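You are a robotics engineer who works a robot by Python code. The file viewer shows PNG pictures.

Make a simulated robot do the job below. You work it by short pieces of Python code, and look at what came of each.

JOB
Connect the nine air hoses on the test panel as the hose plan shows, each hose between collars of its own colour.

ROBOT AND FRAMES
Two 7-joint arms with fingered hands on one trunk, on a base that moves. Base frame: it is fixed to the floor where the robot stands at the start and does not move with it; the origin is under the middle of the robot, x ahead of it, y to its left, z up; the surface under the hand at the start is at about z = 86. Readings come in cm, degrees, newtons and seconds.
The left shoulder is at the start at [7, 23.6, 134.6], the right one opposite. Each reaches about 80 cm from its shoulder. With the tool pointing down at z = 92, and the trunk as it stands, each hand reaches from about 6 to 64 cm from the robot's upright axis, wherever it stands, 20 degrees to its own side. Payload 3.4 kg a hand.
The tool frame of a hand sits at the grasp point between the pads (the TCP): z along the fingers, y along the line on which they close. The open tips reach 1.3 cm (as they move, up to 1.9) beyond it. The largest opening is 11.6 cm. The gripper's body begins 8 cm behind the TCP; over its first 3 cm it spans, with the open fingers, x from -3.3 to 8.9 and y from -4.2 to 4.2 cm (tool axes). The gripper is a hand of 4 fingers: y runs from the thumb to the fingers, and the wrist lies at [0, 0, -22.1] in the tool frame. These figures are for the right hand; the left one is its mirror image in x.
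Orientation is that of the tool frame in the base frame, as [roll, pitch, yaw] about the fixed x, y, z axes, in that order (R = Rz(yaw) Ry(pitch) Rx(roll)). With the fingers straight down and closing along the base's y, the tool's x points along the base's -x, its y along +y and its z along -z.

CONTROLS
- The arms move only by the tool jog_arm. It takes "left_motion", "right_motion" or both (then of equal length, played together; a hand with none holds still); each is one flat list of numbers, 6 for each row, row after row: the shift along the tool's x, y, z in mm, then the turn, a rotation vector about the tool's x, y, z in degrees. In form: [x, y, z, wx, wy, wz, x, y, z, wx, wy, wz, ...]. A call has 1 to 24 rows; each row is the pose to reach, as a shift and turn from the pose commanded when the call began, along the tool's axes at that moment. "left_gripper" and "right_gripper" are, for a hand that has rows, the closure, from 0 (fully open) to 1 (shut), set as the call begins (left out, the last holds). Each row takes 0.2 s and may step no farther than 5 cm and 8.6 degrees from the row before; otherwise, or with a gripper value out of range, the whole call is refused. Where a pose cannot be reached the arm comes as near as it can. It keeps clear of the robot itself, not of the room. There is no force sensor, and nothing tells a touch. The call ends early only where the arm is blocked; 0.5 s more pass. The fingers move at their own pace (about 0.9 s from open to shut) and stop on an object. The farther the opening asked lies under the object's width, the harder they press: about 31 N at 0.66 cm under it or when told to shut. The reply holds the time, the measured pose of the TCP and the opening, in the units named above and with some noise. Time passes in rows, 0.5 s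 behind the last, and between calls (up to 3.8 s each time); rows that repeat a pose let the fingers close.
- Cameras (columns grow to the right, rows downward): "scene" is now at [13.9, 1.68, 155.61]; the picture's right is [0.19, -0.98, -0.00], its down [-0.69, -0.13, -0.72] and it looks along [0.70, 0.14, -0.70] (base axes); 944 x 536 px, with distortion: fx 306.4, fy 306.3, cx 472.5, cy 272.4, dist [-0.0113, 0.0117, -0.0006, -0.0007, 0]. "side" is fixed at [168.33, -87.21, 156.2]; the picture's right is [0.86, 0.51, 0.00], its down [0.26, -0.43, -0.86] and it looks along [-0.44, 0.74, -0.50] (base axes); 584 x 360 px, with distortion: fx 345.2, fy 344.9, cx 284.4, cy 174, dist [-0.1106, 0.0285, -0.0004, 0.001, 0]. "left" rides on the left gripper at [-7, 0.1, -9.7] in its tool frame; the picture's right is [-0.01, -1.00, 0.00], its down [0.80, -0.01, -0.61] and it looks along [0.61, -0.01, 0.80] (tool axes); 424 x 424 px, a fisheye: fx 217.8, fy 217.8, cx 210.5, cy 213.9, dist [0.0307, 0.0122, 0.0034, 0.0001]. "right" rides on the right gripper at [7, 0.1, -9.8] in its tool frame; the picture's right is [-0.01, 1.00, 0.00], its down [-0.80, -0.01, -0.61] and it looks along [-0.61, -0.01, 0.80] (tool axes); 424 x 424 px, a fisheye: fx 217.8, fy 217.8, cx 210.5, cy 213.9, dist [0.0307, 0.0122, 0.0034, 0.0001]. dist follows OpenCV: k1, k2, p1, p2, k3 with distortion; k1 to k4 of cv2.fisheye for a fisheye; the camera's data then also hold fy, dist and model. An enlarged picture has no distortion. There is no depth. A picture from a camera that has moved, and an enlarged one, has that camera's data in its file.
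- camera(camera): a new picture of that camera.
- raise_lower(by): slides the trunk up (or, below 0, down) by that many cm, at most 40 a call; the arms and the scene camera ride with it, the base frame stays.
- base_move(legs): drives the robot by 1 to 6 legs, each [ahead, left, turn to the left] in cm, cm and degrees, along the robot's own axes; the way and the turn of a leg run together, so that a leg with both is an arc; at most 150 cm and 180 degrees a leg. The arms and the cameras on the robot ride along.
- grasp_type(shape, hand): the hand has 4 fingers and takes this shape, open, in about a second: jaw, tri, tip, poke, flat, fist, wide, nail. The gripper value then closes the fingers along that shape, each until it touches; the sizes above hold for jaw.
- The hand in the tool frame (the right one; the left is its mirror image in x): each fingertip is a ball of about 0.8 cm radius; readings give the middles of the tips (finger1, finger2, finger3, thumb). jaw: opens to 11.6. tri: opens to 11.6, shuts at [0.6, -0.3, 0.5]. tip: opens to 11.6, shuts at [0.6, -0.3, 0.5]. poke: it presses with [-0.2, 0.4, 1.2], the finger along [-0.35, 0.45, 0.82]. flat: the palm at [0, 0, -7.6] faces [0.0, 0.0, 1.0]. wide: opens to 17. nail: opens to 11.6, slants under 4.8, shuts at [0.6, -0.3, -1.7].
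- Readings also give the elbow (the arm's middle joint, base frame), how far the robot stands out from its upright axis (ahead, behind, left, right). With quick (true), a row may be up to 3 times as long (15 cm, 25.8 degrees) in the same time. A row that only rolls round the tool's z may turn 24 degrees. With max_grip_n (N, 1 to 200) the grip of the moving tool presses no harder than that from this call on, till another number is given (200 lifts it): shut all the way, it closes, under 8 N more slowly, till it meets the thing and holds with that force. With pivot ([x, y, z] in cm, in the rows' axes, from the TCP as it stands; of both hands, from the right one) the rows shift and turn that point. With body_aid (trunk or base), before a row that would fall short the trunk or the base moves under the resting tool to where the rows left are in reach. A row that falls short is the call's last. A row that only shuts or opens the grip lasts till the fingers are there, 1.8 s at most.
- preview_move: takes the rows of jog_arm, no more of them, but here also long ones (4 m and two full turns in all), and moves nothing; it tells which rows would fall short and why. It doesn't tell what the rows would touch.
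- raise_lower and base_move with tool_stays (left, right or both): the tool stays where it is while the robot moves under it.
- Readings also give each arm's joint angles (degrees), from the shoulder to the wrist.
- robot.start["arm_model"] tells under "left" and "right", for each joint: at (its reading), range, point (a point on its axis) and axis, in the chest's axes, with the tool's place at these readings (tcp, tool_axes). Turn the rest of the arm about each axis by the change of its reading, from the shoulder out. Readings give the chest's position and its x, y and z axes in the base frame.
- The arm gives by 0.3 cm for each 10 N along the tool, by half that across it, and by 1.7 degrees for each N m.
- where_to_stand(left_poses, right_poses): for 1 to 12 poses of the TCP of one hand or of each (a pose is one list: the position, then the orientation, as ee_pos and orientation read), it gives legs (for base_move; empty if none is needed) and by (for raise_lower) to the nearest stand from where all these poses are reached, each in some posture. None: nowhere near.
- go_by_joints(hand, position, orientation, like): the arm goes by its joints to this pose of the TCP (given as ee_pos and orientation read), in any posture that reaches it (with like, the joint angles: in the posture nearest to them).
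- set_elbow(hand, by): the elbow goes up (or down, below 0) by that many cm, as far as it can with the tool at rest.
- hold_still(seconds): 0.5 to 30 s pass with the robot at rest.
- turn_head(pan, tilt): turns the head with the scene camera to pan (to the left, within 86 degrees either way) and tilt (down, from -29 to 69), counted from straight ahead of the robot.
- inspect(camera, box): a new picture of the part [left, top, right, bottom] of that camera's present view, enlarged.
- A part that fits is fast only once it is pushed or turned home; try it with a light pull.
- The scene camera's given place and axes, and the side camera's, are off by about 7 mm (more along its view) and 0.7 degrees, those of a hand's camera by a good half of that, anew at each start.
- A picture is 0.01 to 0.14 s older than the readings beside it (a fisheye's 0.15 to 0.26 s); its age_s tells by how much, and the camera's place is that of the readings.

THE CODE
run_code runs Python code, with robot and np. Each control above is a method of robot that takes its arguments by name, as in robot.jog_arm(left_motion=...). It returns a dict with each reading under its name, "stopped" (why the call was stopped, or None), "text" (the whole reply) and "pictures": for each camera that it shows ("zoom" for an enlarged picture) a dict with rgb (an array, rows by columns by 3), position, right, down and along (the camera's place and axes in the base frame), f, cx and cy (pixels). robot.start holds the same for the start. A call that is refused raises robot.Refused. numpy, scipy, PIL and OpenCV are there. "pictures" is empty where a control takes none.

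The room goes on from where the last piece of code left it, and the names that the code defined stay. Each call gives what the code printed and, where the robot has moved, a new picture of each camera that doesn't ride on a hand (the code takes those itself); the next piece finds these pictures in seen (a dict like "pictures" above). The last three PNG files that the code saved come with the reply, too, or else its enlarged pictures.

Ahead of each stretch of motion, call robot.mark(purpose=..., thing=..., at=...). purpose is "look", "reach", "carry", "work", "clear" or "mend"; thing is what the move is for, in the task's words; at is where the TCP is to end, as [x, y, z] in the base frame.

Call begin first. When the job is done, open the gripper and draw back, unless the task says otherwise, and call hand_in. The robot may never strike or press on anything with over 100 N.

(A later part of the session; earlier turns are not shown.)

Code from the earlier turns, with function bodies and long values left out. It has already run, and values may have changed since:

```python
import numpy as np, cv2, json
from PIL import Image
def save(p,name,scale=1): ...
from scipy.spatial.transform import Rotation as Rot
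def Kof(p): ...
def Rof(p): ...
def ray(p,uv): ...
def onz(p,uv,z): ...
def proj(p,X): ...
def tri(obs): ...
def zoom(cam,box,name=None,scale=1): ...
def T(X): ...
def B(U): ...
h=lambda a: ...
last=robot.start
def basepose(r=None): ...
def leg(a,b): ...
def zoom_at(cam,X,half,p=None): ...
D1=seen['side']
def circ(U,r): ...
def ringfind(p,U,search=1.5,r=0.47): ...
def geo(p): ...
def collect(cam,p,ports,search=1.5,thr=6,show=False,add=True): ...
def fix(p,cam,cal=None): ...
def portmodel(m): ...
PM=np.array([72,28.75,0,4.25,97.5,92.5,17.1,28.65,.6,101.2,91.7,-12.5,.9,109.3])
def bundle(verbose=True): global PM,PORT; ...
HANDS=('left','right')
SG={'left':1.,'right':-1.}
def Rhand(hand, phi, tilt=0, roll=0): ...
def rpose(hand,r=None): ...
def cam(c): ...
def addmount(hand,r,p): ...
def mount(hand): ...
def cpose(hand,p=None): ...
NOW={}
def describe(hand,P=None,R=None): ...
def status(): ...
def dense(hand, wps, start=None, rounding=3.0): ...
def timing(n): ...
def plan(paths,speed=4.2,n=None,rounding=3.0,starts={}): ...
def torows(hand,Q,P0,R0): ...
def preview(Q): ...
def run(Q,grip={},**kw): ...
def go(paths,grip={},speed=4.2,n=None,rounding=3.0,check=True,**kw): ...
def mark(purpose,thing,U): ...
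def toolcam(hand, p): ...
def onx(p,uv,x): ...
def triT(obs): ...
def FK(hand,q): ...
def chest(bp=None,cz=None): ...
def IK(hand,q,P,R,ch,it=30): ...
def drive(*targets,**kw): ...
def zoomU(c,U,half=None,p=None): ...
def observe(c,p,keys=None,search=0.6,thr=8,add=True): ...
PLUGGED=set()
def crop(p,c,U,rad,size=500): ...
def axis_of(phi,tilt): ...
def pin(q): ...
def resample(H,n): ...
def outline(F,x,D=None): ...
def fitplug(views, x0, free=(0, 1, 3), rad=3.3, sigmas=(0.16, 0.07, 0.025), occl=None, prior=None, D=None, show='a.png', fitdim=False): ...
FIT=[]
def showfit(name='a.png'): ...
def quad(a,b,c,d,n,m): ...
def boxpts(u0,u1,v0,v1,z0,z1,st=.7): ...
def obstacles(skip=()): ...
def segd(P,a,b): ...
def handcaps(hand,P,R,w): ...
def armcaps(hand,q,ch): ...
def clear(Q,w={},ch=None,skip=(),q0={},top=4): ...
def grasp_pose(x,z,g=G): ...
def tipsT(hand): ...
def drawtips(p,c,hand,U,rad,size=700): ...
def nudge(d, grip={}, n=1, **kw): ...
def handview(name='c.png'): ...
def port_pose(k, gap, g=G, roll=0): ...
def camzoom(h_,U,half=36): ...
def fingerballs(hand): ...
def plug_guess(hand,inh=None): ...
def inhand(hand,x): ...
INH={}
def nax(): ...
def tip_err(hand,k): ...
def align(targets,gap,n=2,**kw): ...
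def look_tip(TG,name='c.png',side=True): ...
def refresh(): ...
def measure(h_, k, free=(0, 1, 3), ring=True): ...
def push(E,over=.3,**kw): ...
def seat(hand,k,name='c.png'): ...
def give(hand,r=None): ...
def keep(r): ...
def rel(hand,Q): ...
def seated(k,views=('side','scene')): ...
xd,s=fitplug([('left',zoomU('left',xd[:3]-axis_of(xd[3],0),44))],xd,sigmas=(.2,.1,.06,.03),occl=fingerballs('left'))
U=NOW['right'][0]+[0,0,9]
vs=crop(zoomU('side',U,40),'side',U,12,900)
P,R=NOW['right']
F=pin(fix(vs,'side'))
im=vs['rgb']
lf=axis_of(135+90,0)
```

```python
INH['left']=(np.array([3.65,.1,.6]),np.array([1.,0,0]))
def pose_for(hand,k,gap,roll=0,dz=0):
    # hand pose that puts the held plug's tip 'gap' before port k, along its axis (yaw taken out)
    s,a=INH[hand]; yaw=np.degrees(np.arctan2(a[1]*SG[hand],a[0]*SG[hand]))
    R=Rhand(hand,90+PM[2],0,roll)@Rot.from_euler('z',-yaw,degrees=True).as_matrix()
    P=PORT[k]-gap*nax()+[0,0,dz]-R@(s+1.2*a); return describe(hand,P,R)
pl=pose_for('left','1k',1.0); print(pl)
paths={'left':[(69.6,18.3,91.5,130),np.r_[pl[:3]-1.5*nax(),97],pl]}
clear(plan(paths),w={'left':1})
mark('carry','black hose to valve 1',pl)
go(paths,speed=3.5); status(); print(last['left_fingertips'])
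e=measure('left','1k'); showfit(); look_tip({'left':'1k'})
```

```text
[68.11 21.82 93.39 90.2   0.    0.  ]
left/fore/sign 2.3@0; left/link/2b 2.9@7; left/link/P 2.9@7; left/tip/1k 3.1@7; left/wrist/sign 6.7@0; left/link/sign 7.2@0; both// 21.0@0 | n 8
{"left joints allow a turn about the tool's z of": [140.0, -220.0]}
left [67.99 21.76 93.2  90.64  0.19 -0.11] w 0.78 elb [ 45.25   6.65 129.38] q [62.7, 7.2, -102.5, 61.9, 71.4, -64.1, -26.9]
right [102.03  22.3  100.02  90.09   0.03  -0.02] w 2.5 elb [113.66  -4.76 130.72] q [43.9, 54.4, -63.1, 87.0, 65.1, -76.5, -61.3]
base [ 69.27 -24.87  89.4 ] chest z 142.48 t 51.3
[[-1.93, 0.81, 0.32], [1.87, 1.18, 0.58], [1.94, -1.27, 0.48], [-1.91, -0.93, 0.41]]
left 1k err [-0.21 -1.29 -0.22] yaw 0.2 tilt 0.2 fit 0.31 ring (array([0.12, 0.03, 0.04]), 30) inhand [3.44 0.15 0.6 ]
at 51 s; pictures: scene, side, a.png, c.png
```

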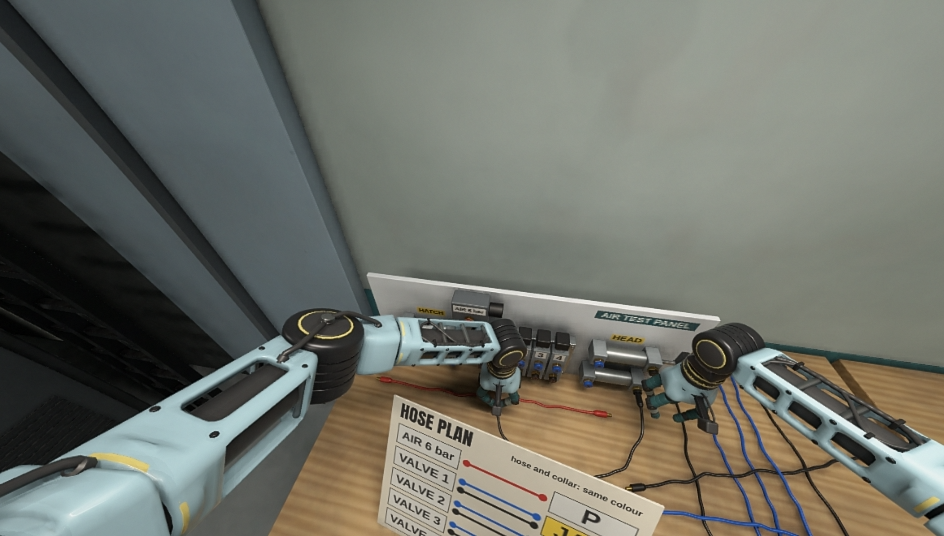

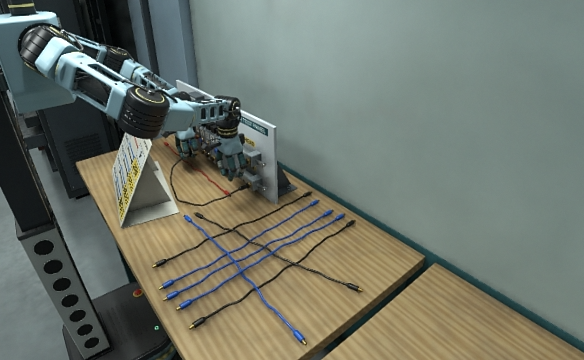

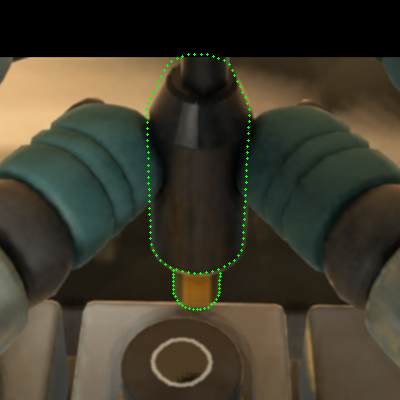

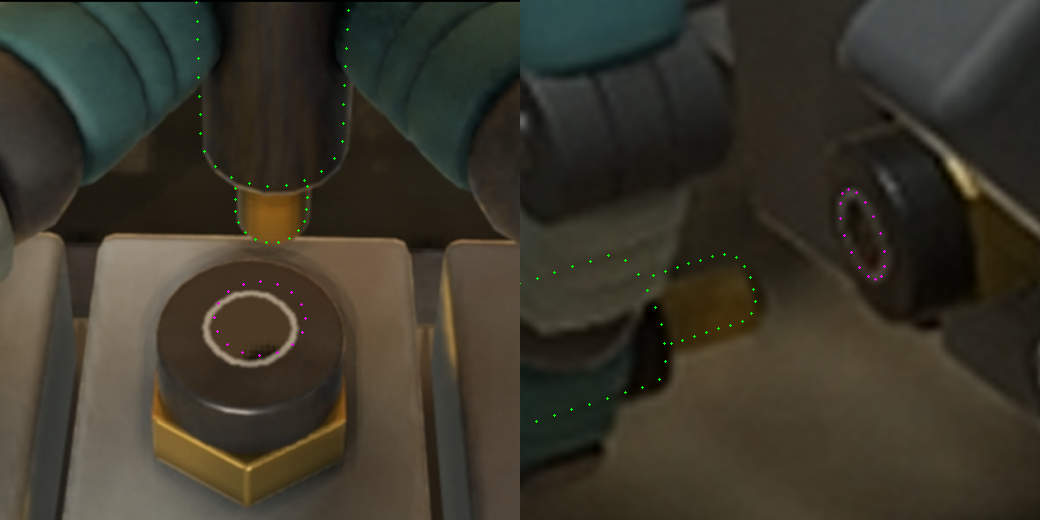

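```python
def ringfixed(c,z,k,search=.45,thr=8):
    q=fix(z,c); r=ringfind(q,PORT[k],search)
    if not r or r[1]<thr: return z,None
    d=T(ray(q,r[0])); o=T(q['position']); off=(o+d*((PORT[k]-o)@d))-PORT[k]
    z2=dict(z); z2['position']=np.array(z['position'])-B(off); return z2,off
def measure2(h_,k,others=('side',),name='a.png',zsig=.12):
    P,R=NOW[h_+'c']; s,a=INH[h_]; a=R@a; x0=np.r_[P+R@s,np.degrees(np.arctan2(a[1],a[0])),np.degrees(np.arcsin(a[2]))]
    z=zoomU(h_,x0[:3]+.3*a,46); z,off=ringfixed(h_,z,k); off0=off; off=np.zeros(3) if off is None else off
    x0[:3]-=off; balls=[(X+(P-NOW[h_][0])-off,r) for X,r in fingerballs(h_)]
    rolled=abs(describe(h_)[5])>20
    x,sc=fitplug([(h_,z)],x0,free=(0,1,3) if not rolled else (2,1,4),occl=balls,sigmas=(.08,.04,.02),rad=2.8)
    if others:
        FIT.pop(); V=[(h_,z)]
        for c in others:
            zz=zoomU(c,x[:3]+a,40 if c in HANDS else None)
            if c!='side': zz,o2=ringfixed(c,zz,k,.35); print(c,'ring',o2)
            V.append((c,zz))
        x,sc=fitplug(V,x,free=(0,1,2,3,4),occl=[(X,r) for X,r in balls],sigmas=(.06,.03,.02),rad=2.8,prior=(x.copy(),np.array([1,1,zsig*3,20,6.])))
    INH[h_]=(R.T@(x[:3]-(P-off)),R.T@axis_of(x[3],x[4]))
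    e=x[:3]+1.2*axis_of(x[3],x[4])-PORT[k]
    print(h_,k,'err',e,'yaw %.1f tilt %.1f'%(x[3]-90-PM[2],x[4]),'fit',sc,'ringoff',off0,'inhand',INH[h_][0])
    return e
refresh(); e=measure2('left','1k'); showfit()
```

```text
left 1k err [-0.17 -1.19 -0.35] yaw -1.0 tilt -1.6 fit 0.2 ringoff [0.09 0.06 0.08] inhand [3.64 0.16 0.78]
at 51 s; pictures: a.png
```

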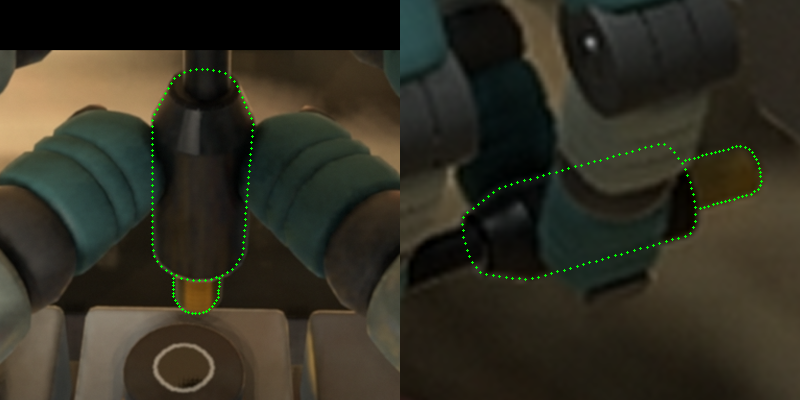

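```python
mark('work','black hose into valve 1',pose_for('left','1k',-1.2))
nudge({'left':-e-.35*nax()},n=3,grip={'left':1},max_grip_n=30); print(last['left_fingertips'])
```

```text
[[-1.84, 0.68, 0.34], [1.92, 1.04, 0.41], [1.86, -1.27, 0.55], [-1.89, -0.81, 0.34]]
at 52 s; pictures: scene, side
```

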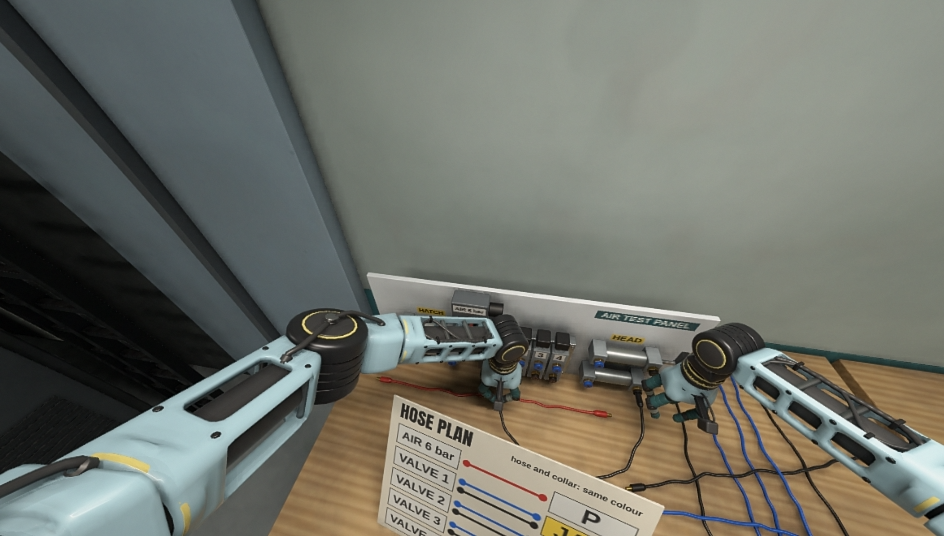

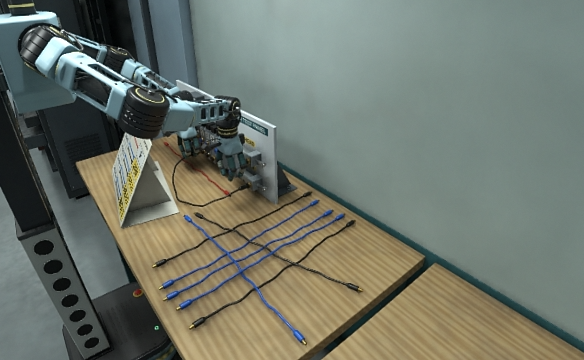

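```python
refresh(); e=measure2('left','1k'); showfit()
```

```text
left 1k err [-0.08 -0.28 -0.18] yaw -1.1 tilt 2.3 fit 0.18 ringoff [-0.02  0.08  0.1 ] inhand [3.74 0.11 0.88]
at 52 s; pictures: a.png
```

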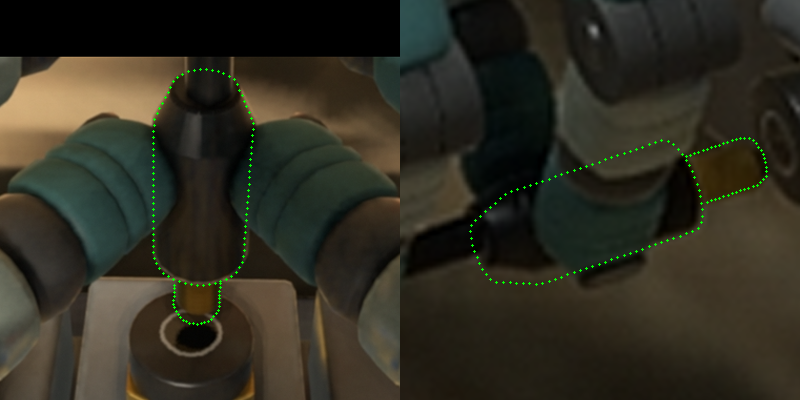

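```python
n=nax(); lat=np.array([.07,0,.12]); P0=NOW['left'][0].copy()
nudge({'left':[lat+n*t for t in (.1,.4,.75,1.05)]}); print(NOW['left'][0]-P0,give('left'),last['left_fingertips'])
look_tip({'left':'1k'})
```

```text
[0.27 1.02 0.26] [ 0.05  0.19 -0.07] [[-1.84, 0.68, 0.34], [1.92, 1.04, 0.41], [1.86, -1.27, 0.55], [-1.89, -0.81, 0.34]]
at 54 s; pictures: scene, side, c.png
```

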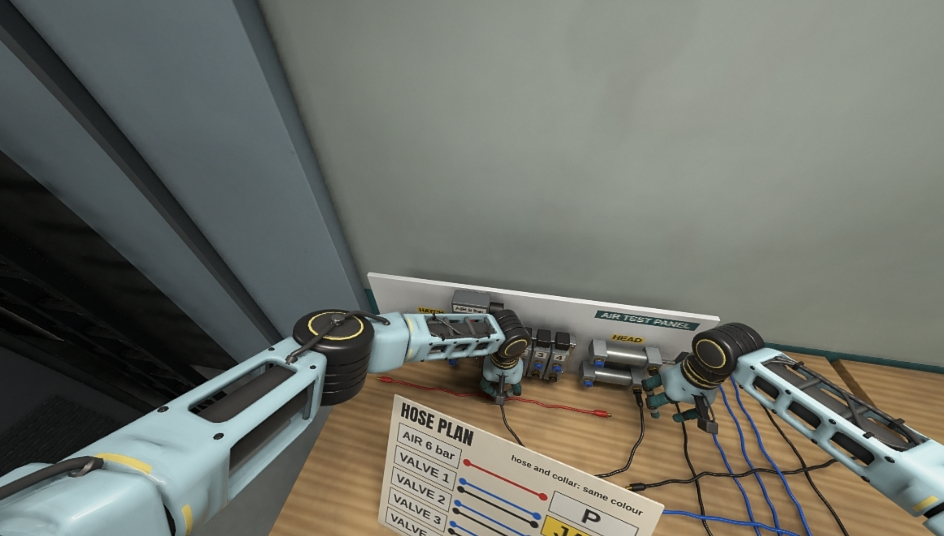

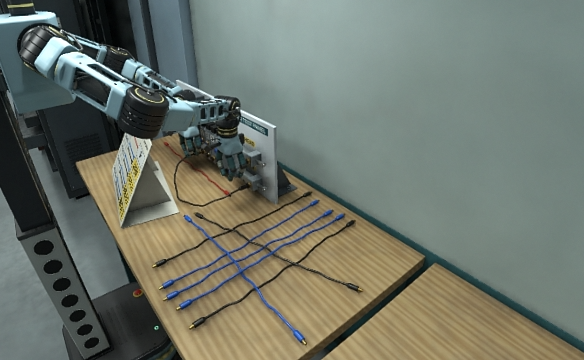

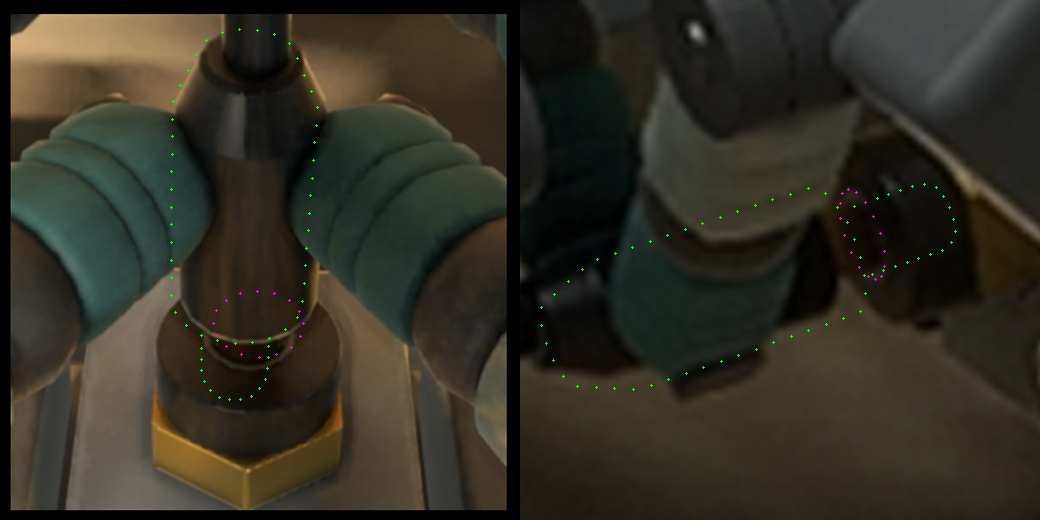

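```python
P1=NOW['left'][0].copy(); lat=np.array([-.05,0,-.1])
nudge({'left':[lat+n*t for t in (.25,.5,.7,.8)]}); print(NOW['left'][0]-P1,NOW['left'][0]-P0,give('left'),last['left_fingertips'])
look_tip({'left':'1k'}); v0=seat('left','1k','b.png')
```

```text
[-0.03  0.62 -0.14] [0.24 1.64 0.12] [-0.06  0.33 -0.11] [[-1.84, 0.68, 0.34], [1.92, 1.04, 0.41], [1.86, -1.27, 0.55], [-1.89, -0.81, 0.34]]
at 55 s; pictures: scene, side, c.png, b.png
```

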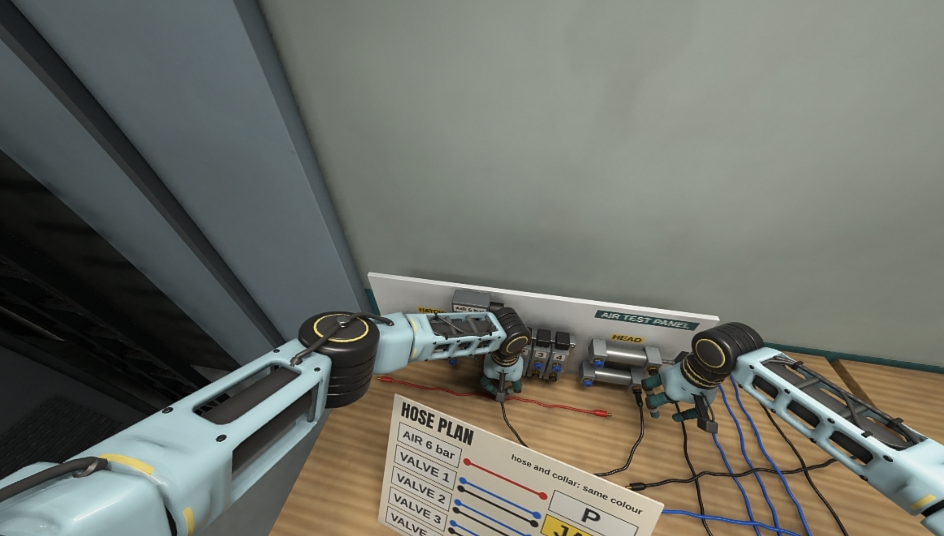

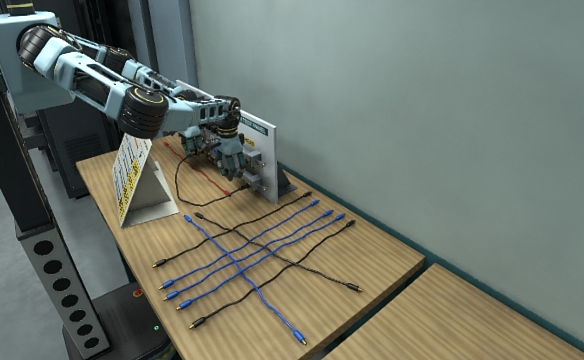

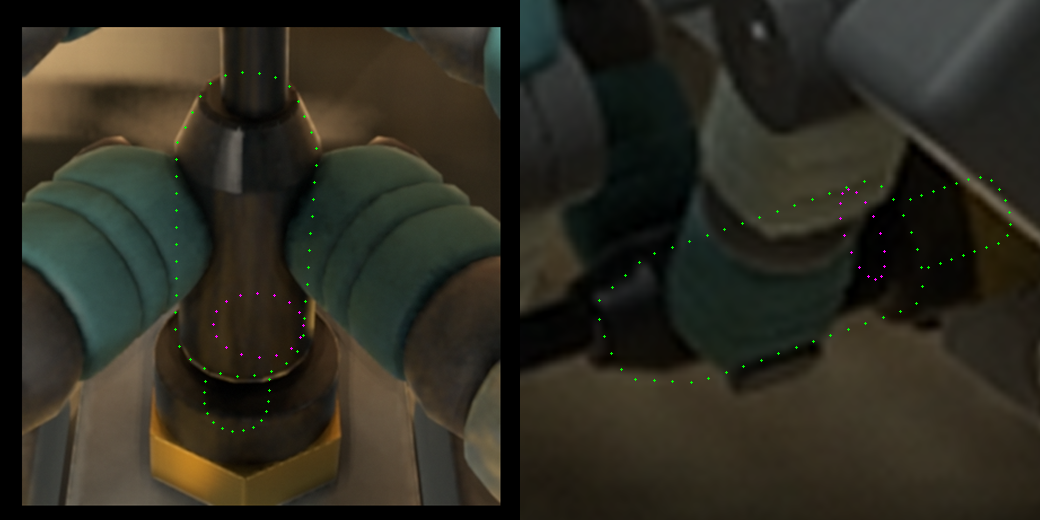

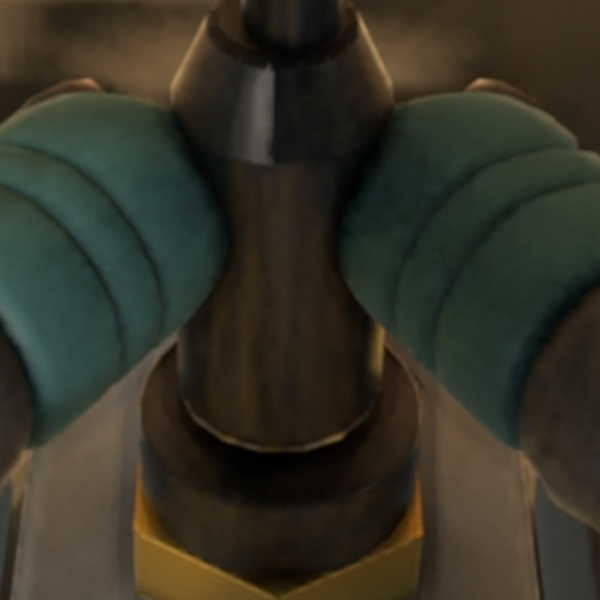

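```python
P1=NOW['left'][0].copy(); q1=np.array(last['left_joint angles'])
nudge({'left':[-n*t for t in (.25,.5)]}); print(NOW['left'][0]-P1,give('left'),last['left_fingertips'],np.array(last['left_joint angles'])-q1)
v1=seat('left','1k'); Image.fromarray(np.hstack([v0['rgb'],v1['rgb']])).save('c.png')
```

```text
[-0.06 -0.07  0.06] [-0.    0.13 -0.14] [[-1.84, 0.68, 0.34], [1.92, 1.04, 0.41], [1.86, -1.27, 0.55], [-1.89, -0.81, 0.34]] [ 0.3  1.2 -0.2  2.4 -0.7  0.1  1.5]
at 56 s; pictures: scene, side, c.png
```

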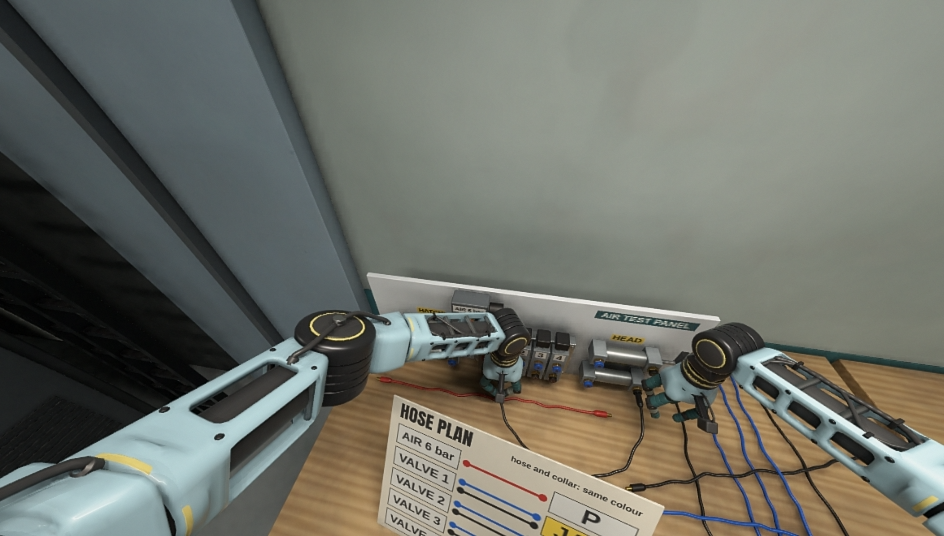

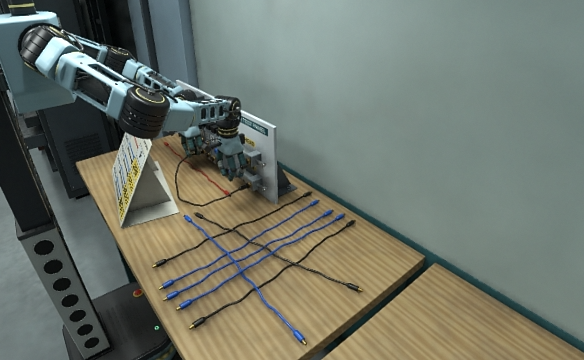

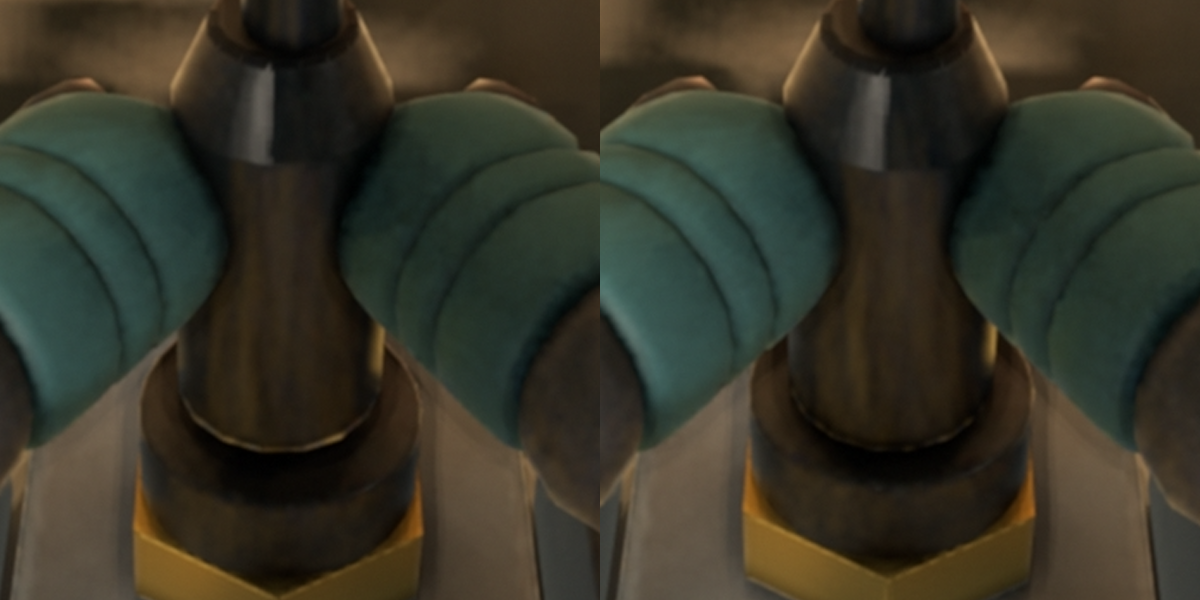

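```python
PLUGGED.add('1k')
zr_=zoomU('scene',[38,23.3,86.7]); xrl,s=fitplug([('scene',zr_),('side',zoomU('side',[38,23.3,86.7]))],[36.95,23.3,86.68,181,0],free=(0,1,3),sigmas=(.1,.05,.02)); print(xrl,s)
mark('clear','black hose',(68,21,98))
nudge({'left':[[0,.3,0]]},grip={'left':.8})
gl=grasp_pose(xrl,87.5); gl[1]=xrl[1]+1.9-6.6; print(gl)
paths={'left':[(68.2,23.3,96.5,90),(64,20,99,105),(48,18.6,99,165),np.r_[gl[:2],95,180]],'right':[(98,19,103,70),(88,18,104,10)]}
Q=plan(paths,rounding=2.5); clear(Q,w={'left':2.4},top=6)
clear({'left':Q['left'][-6:]},w={'left':11.6}); clear(plan({'left':[gl]},starts={'left':Q['left'][-1]}),w={'left':11.6})
print(preview(Q)); showfit()
```

```text
[ 36.81  23.42  86.68 180.94   0.  ] 0.33
[ 40.51  18.72  87.5  180.94]
left/link/2b 1.0@0; left/link/P 1.0@0; left/tip/2b 1.2@0; left/tip/P 1.2@0; left/tip/1k 1.2@0; left/tip/2k 1.9@0; left/cam/sign 4.7@4; left/palm/sign 5.1@10; both// 21.1@1 | n 15
left/link/HATCHk 1.3@3; left/tip/HATCHk 1.5@3; left/link/HATCHb 1.7@0; left/tip/HATCHb 1.8@0; left/link/sign 5.0@1; left/palm/sign 5.1@1; both// 36.9@0 | n 6
left/link/BOLTk 1.5@1; left/tip/BOLTk 1.8@1; left/link/caps 3.1@1; left/tip/caps 3.3@1; left/wrist/sign 8.4@0; left/fore/sign 8.9@1; both// 37.2@0 | n 2
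every row is in reach
left fingertips at the last pose, as now bent (base frame): [[47.0, 5.0, 94.5], [43.4, 6.4, 94.4], [42.0, 2.6, 94.4], [45.6, 1.3, 94.4]]
right fingertips at the last pose, as now bent (base frame): [[87.3, -10.9, 103.3], [91.0, -11.6, 103.3], [90.3, -15.7, 103.4], [86.6, -15.0, 103.3]]
at 57 s; pictures: scene, side, a.png
```

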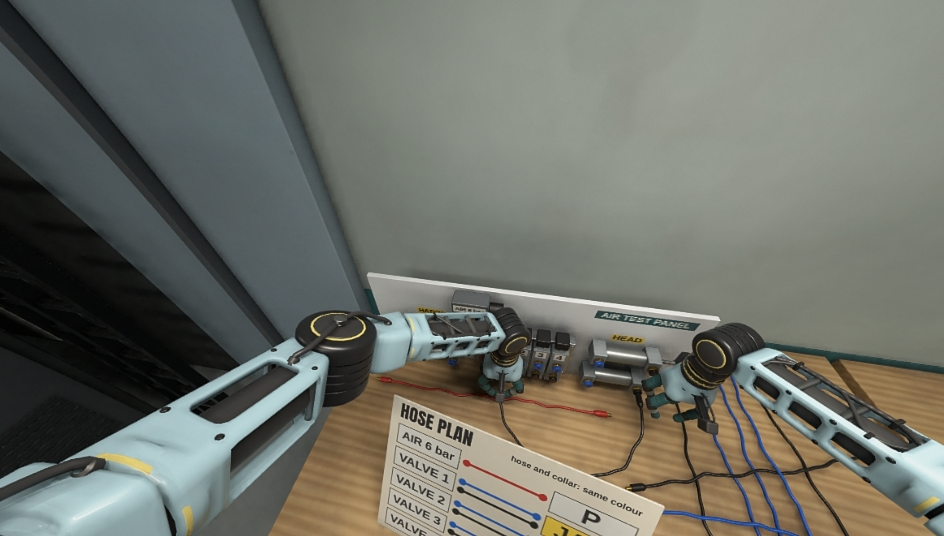

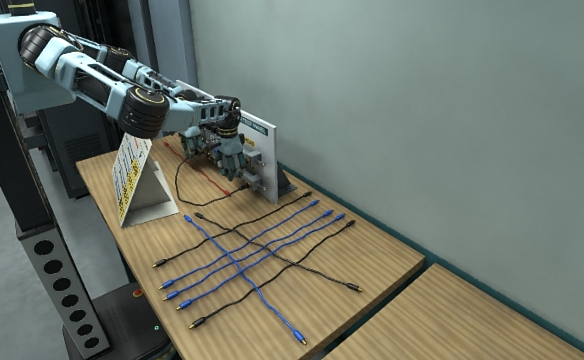

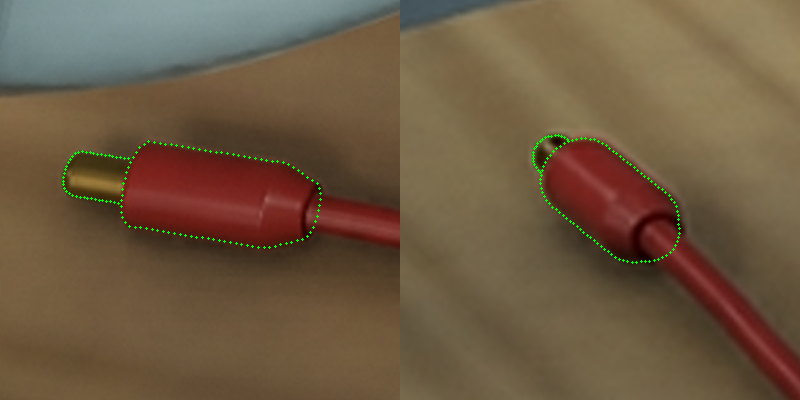

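```python
gl[2]=87.6
paths={'left':[(68.2,23.0,96.5,90),(64,19.5,99,105),(48,18.2,98,165),np.r_[gl[:2],93,181],gl],'right':[(98,19,103,70),(88,18,104,10)]}
clear(plan(paths,rounding=2.5),w={'left':11.6},top=5)
mark('reach','red hose',gl)
go(paths,grip={'left':0},rounding=2.5); status(); print(last['left_fingertips'])
save(NOW['leftpic'],'a.png',2)
seated('1k',views=('scene','side')); showfit('b.png')
```

```text
left/link/3b 1.3@0; left/tip/3b 1.4@0; left/link/BOLTk 1.5@15; left/link/2b 1.7@0; left/link/HATCHb 1.7@8; left/cam/sign 4.4@3; left/flange/sign 4.9@10; both// 19.3@1 | n 16
{"left joints allow a turn about the tool's z of": [210.0, -140.0], "right joints allow a turn about the tool's z of": [180.0, -220.0]}
left [ 40.41  19.02  87.61 180.97  -0.32   0.09] w 11.59 elb [ 28.06  -1.11 129.53] q [53.0, 45.9, -97.9, 75.1, 70.3, -50.9, 39.3]
right [ 87.91  17.97 103.95  10.28   0.08  -0.19] w 2.5 elb [109.95  -3.26 126.61] q [39.0, 43.0, -58.0, 105.1, 54.5, -92.1, 40.2]
base [ 69.27 -24.87  89.4 ] chest z 142.65 t 60.9
[[-1.92, 6.65, 0.54], [1.84, 6.61, 0.53], [1.91, -6.54, 0.44], [-1.77, -6.64, 0.51]]
1k shoulder-port [ 0.02 -0.11  0.01] yaw -0.1 tilt -1.4 0.23
at 61 s; pictures: scene, side, a.png, b.png
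```

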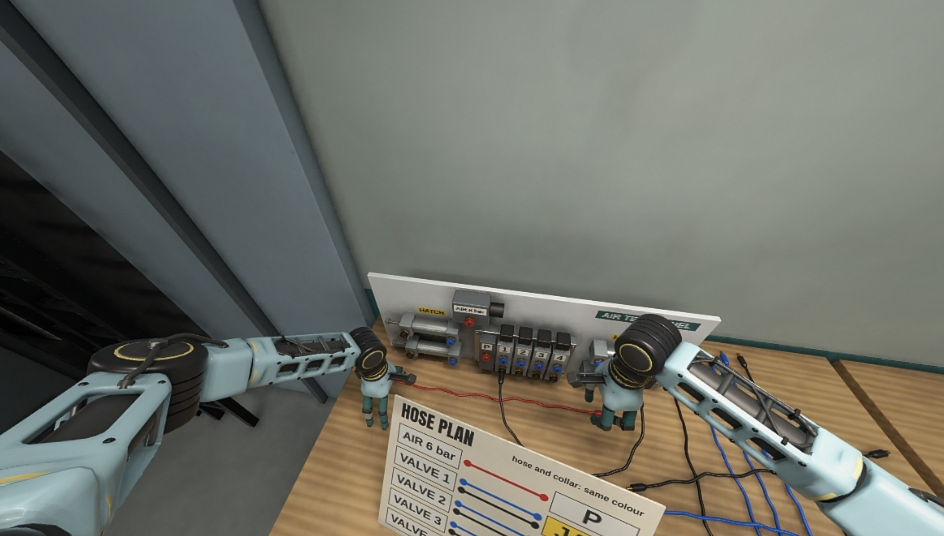

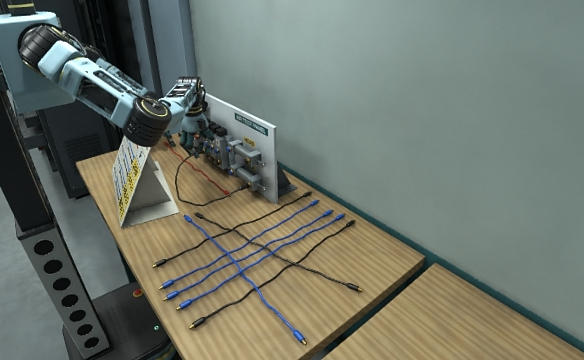

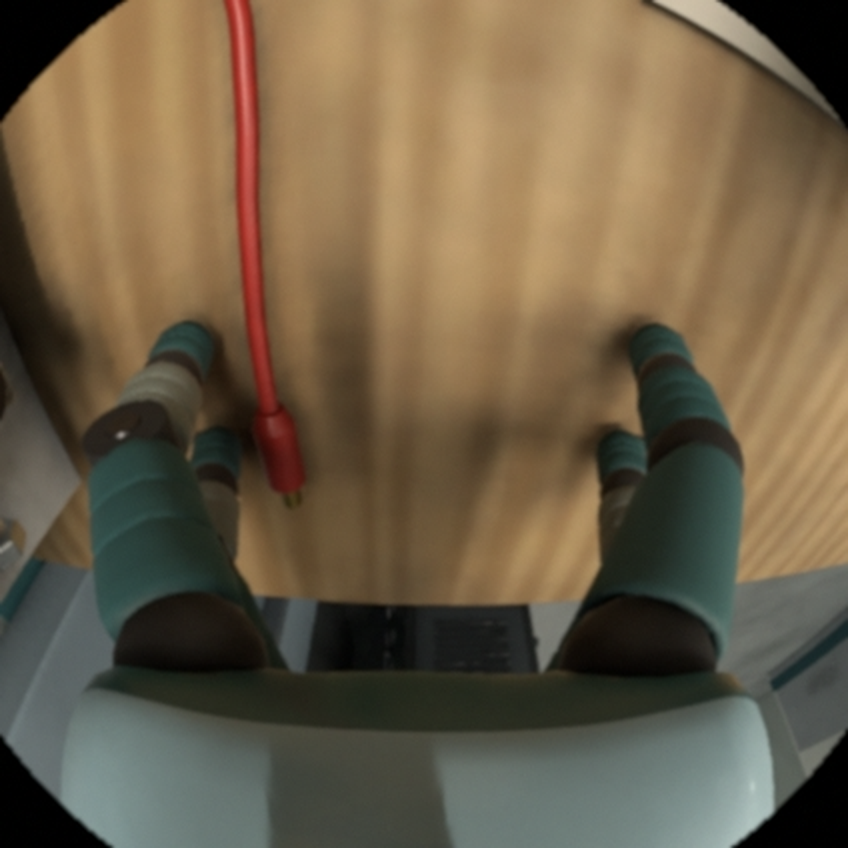

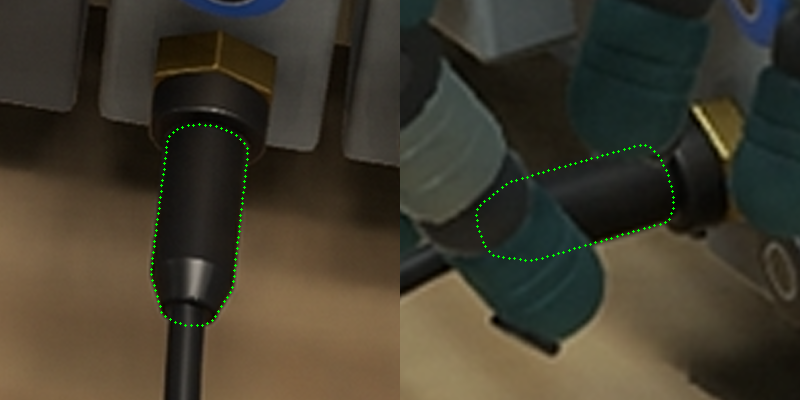

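```python
nudge({'left':[[0,0,0]]*2+[[0,.4,-.1],[0,.9,-.1]]},grip={'left':.81},max_grip_n=15); status(); print(last['left_fingertips'])
```

```text
left [ 40.62  19.82  87.39 180.95  -0.29   0.13] w 2.29 elb [ 28.61  -0.59 129.25] q [53.1, 44.2, -97.3, 72.3, 71.5, -51.2, 37.7]
right [ 87.95  18.03 103.88  10.29   0.09  -0.19] w 2.5 elb [110.19  -3.45 126.64] q [38.9, 43.1, -58.0, 105.0, 54.5, -92.0, 40.1]
base [ 69.27 -24.87  89.4 ] chest z 142.65 t 63.6
[[-1.88, 1.81, 0.51], [1.94, 1.85, 0.4], [1.84, -1.89, 0.46], [-1.88, -1.91, 0.35]]
at 64 s; pictures: scene, side
```

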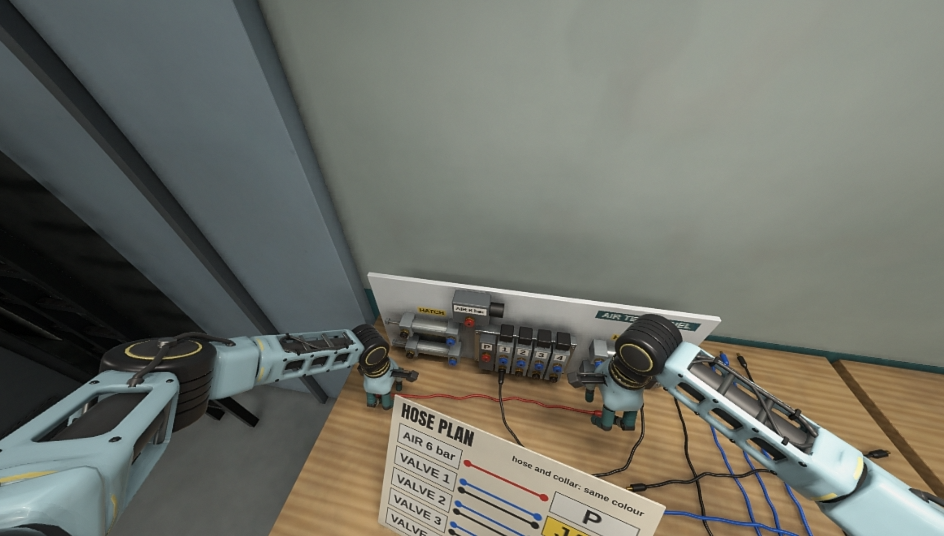

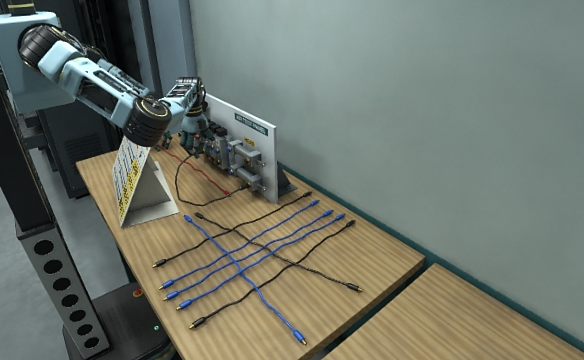

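```python
refresh()
x0=plug_guess('left',(np.array([3.6,.4,.8]),np.array([1.,0,0]))); x0[2]=86.68; x0[4]=0
xd,s=fitplug([('left',zoomU('left',x0[:3]-axis_of(x0[3],0),44))],x0,sigmas=(.2,.1,.06,.03),occl=fingerballs('left')); print(xd,s,inhand('left',xd)); showfit()
zoom('left',[110,90,310,290],'b.png',2)
```

```text
[  37.3    19.35   86.68 -168.01    0.  ] 0.4 (array([ 3.33, -0.42,  0.69]), array([ 0.98, -0.19, -0.  ]))
at 64 s; pictures: a.png, b.png
```

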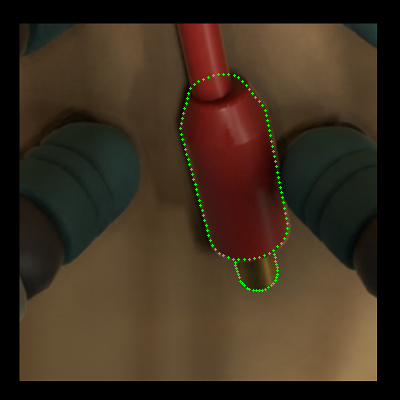

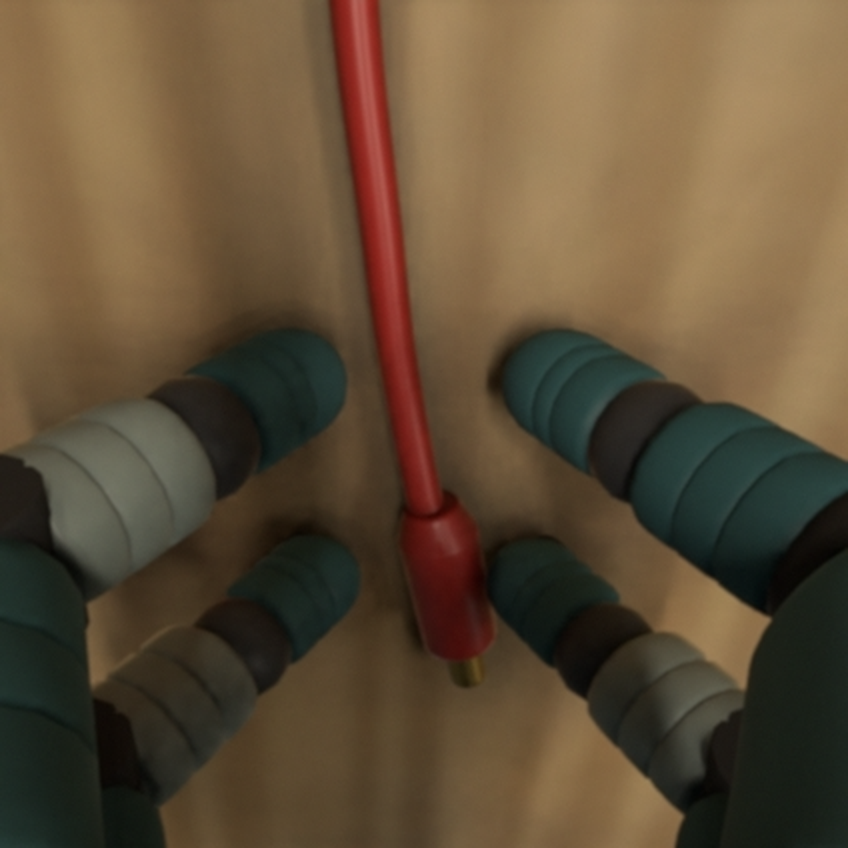

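```python
nudge({'left':[[.1,-.15,-.2,0,0,5]]+[[.15,-.2,-.4,0,0,8]]*3},grip={'left':.94},max_grip_n=15); status(); print(last['left_fingertips'])
Z=handview()
# outline of the base and the bench leg in the side view
print('base',T(onz(fix(D1,'side'),[(120,300),(97,300),(143,320),(30,340)],22)))
```

```text
left [ 40.61  19.67  87.27 188.59  -0.01  -0.12] w 1.13 elb [ 28.62  -0.85 129.31] q [53.5, 43.9, -98.6, 72.2, 71.3, -50.4, 46.1]
right [ 88.18  17.91 103.84  10.28   0.1   -0.17] w 2.5 elb [109.77  -3.78 126.69] q [38.8, 43.1, -58.0, 104.8, 54.4, -91.8, 39.9]
base [ 69.27 -24.87  89.4 ] chest z 142.74 t 64.8
[[-1.88, 0.79, 0.39], [1.92, 1.17, 0.34], [1.88, -1.17, 0.27], [-1.89, -0.87, 0.24]]
base [[ 53.79 -19.69  22.  ]
 [ 46.91 -29.08  22.  ]
 [ 71.88 -14.59  22.  ]
 [ 52.   -60.09  22.  ]]
at 65 s; pictures: scene, side, c.png
```

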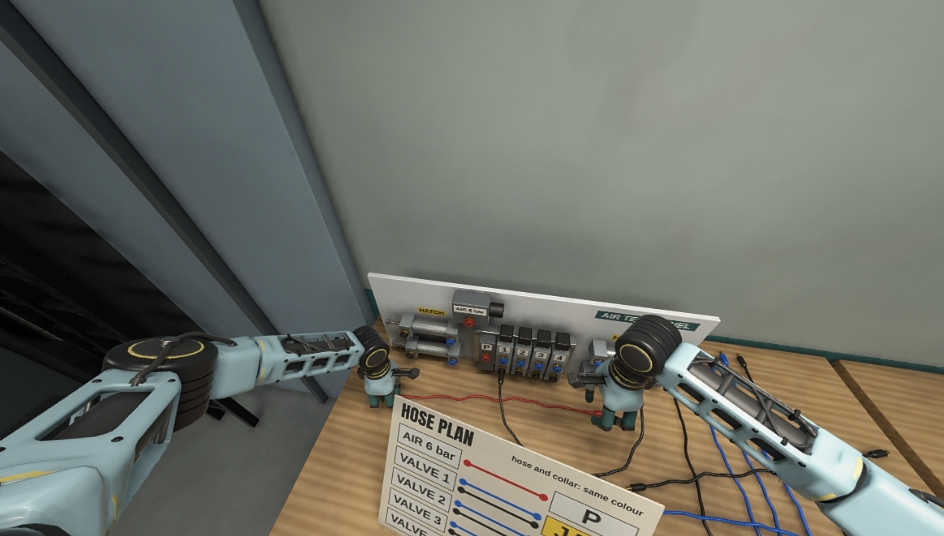

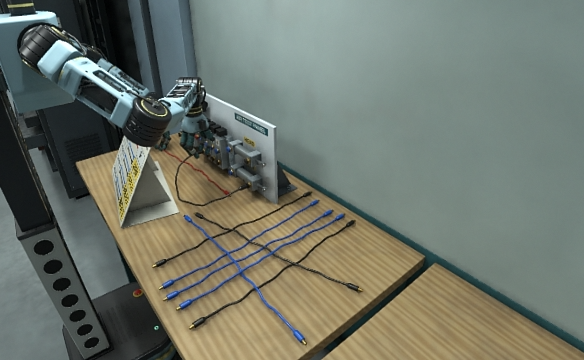

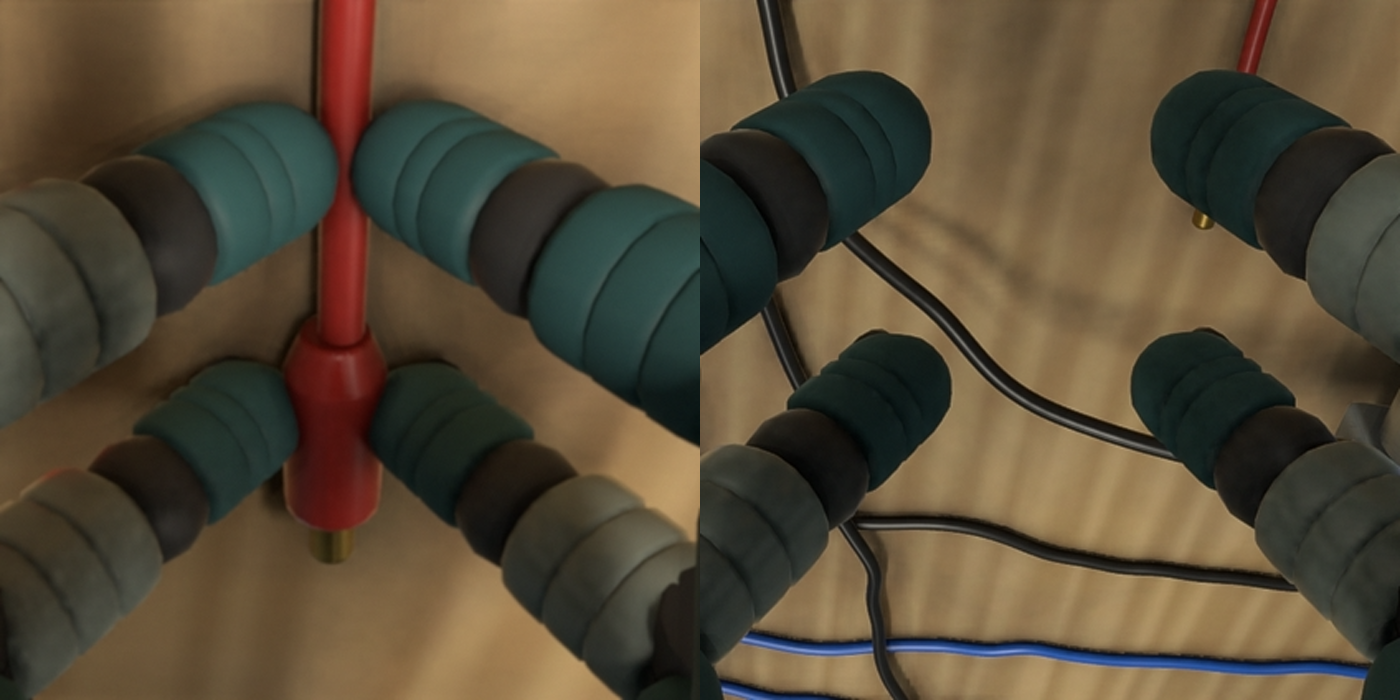

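```python
paths={'left':[(39,19.4,90,189),(26,13.5,94,200),(13.5,3.5,97,210)]}
Q=plan(paths); clear(Q,w={'left':1}); print(preview(Q))
mark('work','red hose, pull out from under the black hose',(13.5,3.5,97))
go(paths,speed=3.6); status(); print(last['left_fingertips'])
zoom('scene',[330,320,640,480],'b.png')
```

```text
left/link/BOLTk 3.2@0; left/tip/BOLTk 3.5@0; left/link/caps 4.4@0; left/tip/caps 4.6@0; left/wrist/sign 9.5@0; left/fore/sign 9.9@0; both// 34.2@0 | n 10
every row is in reach
left fingertips at the last pose, as now bent (base frame): [[15.6, -0.4, 96.4], [11.8, -0.7, 96.4], [12.2, -3.1, 96.4], [15.9, -2.1, 96.4]]
{"left joints allow a turn about the tool's z of": [190.0, -140.0]}
left [ 13.5    3.33  96.65 210.12  -0.12   0.66] w 1.05 elb [ 18.31 -16.82 141.42] q [46.3, 93.1, -95.0, 89.3, 94.5, -41.9, 24.5]
right [ 87.93  18.02 103.8   10.28   0.14  -0.21] w 2.5 elb [109.77  -3.78 126.69] q [38.9, 43.0, -58.0, 104.6, 54.5, -91.8, 39.8]
base [ 69.27 -24.87  89.4 ] chest z 142.68 t 67.7
[[-1.88, 0.79, 0.39], [1.93, 1.22, 0.4], [1.88, -1.17, 0.27], [-1.89, -0.87, 0.24]]
at 68 s; pictures: scene, side, b.png
```

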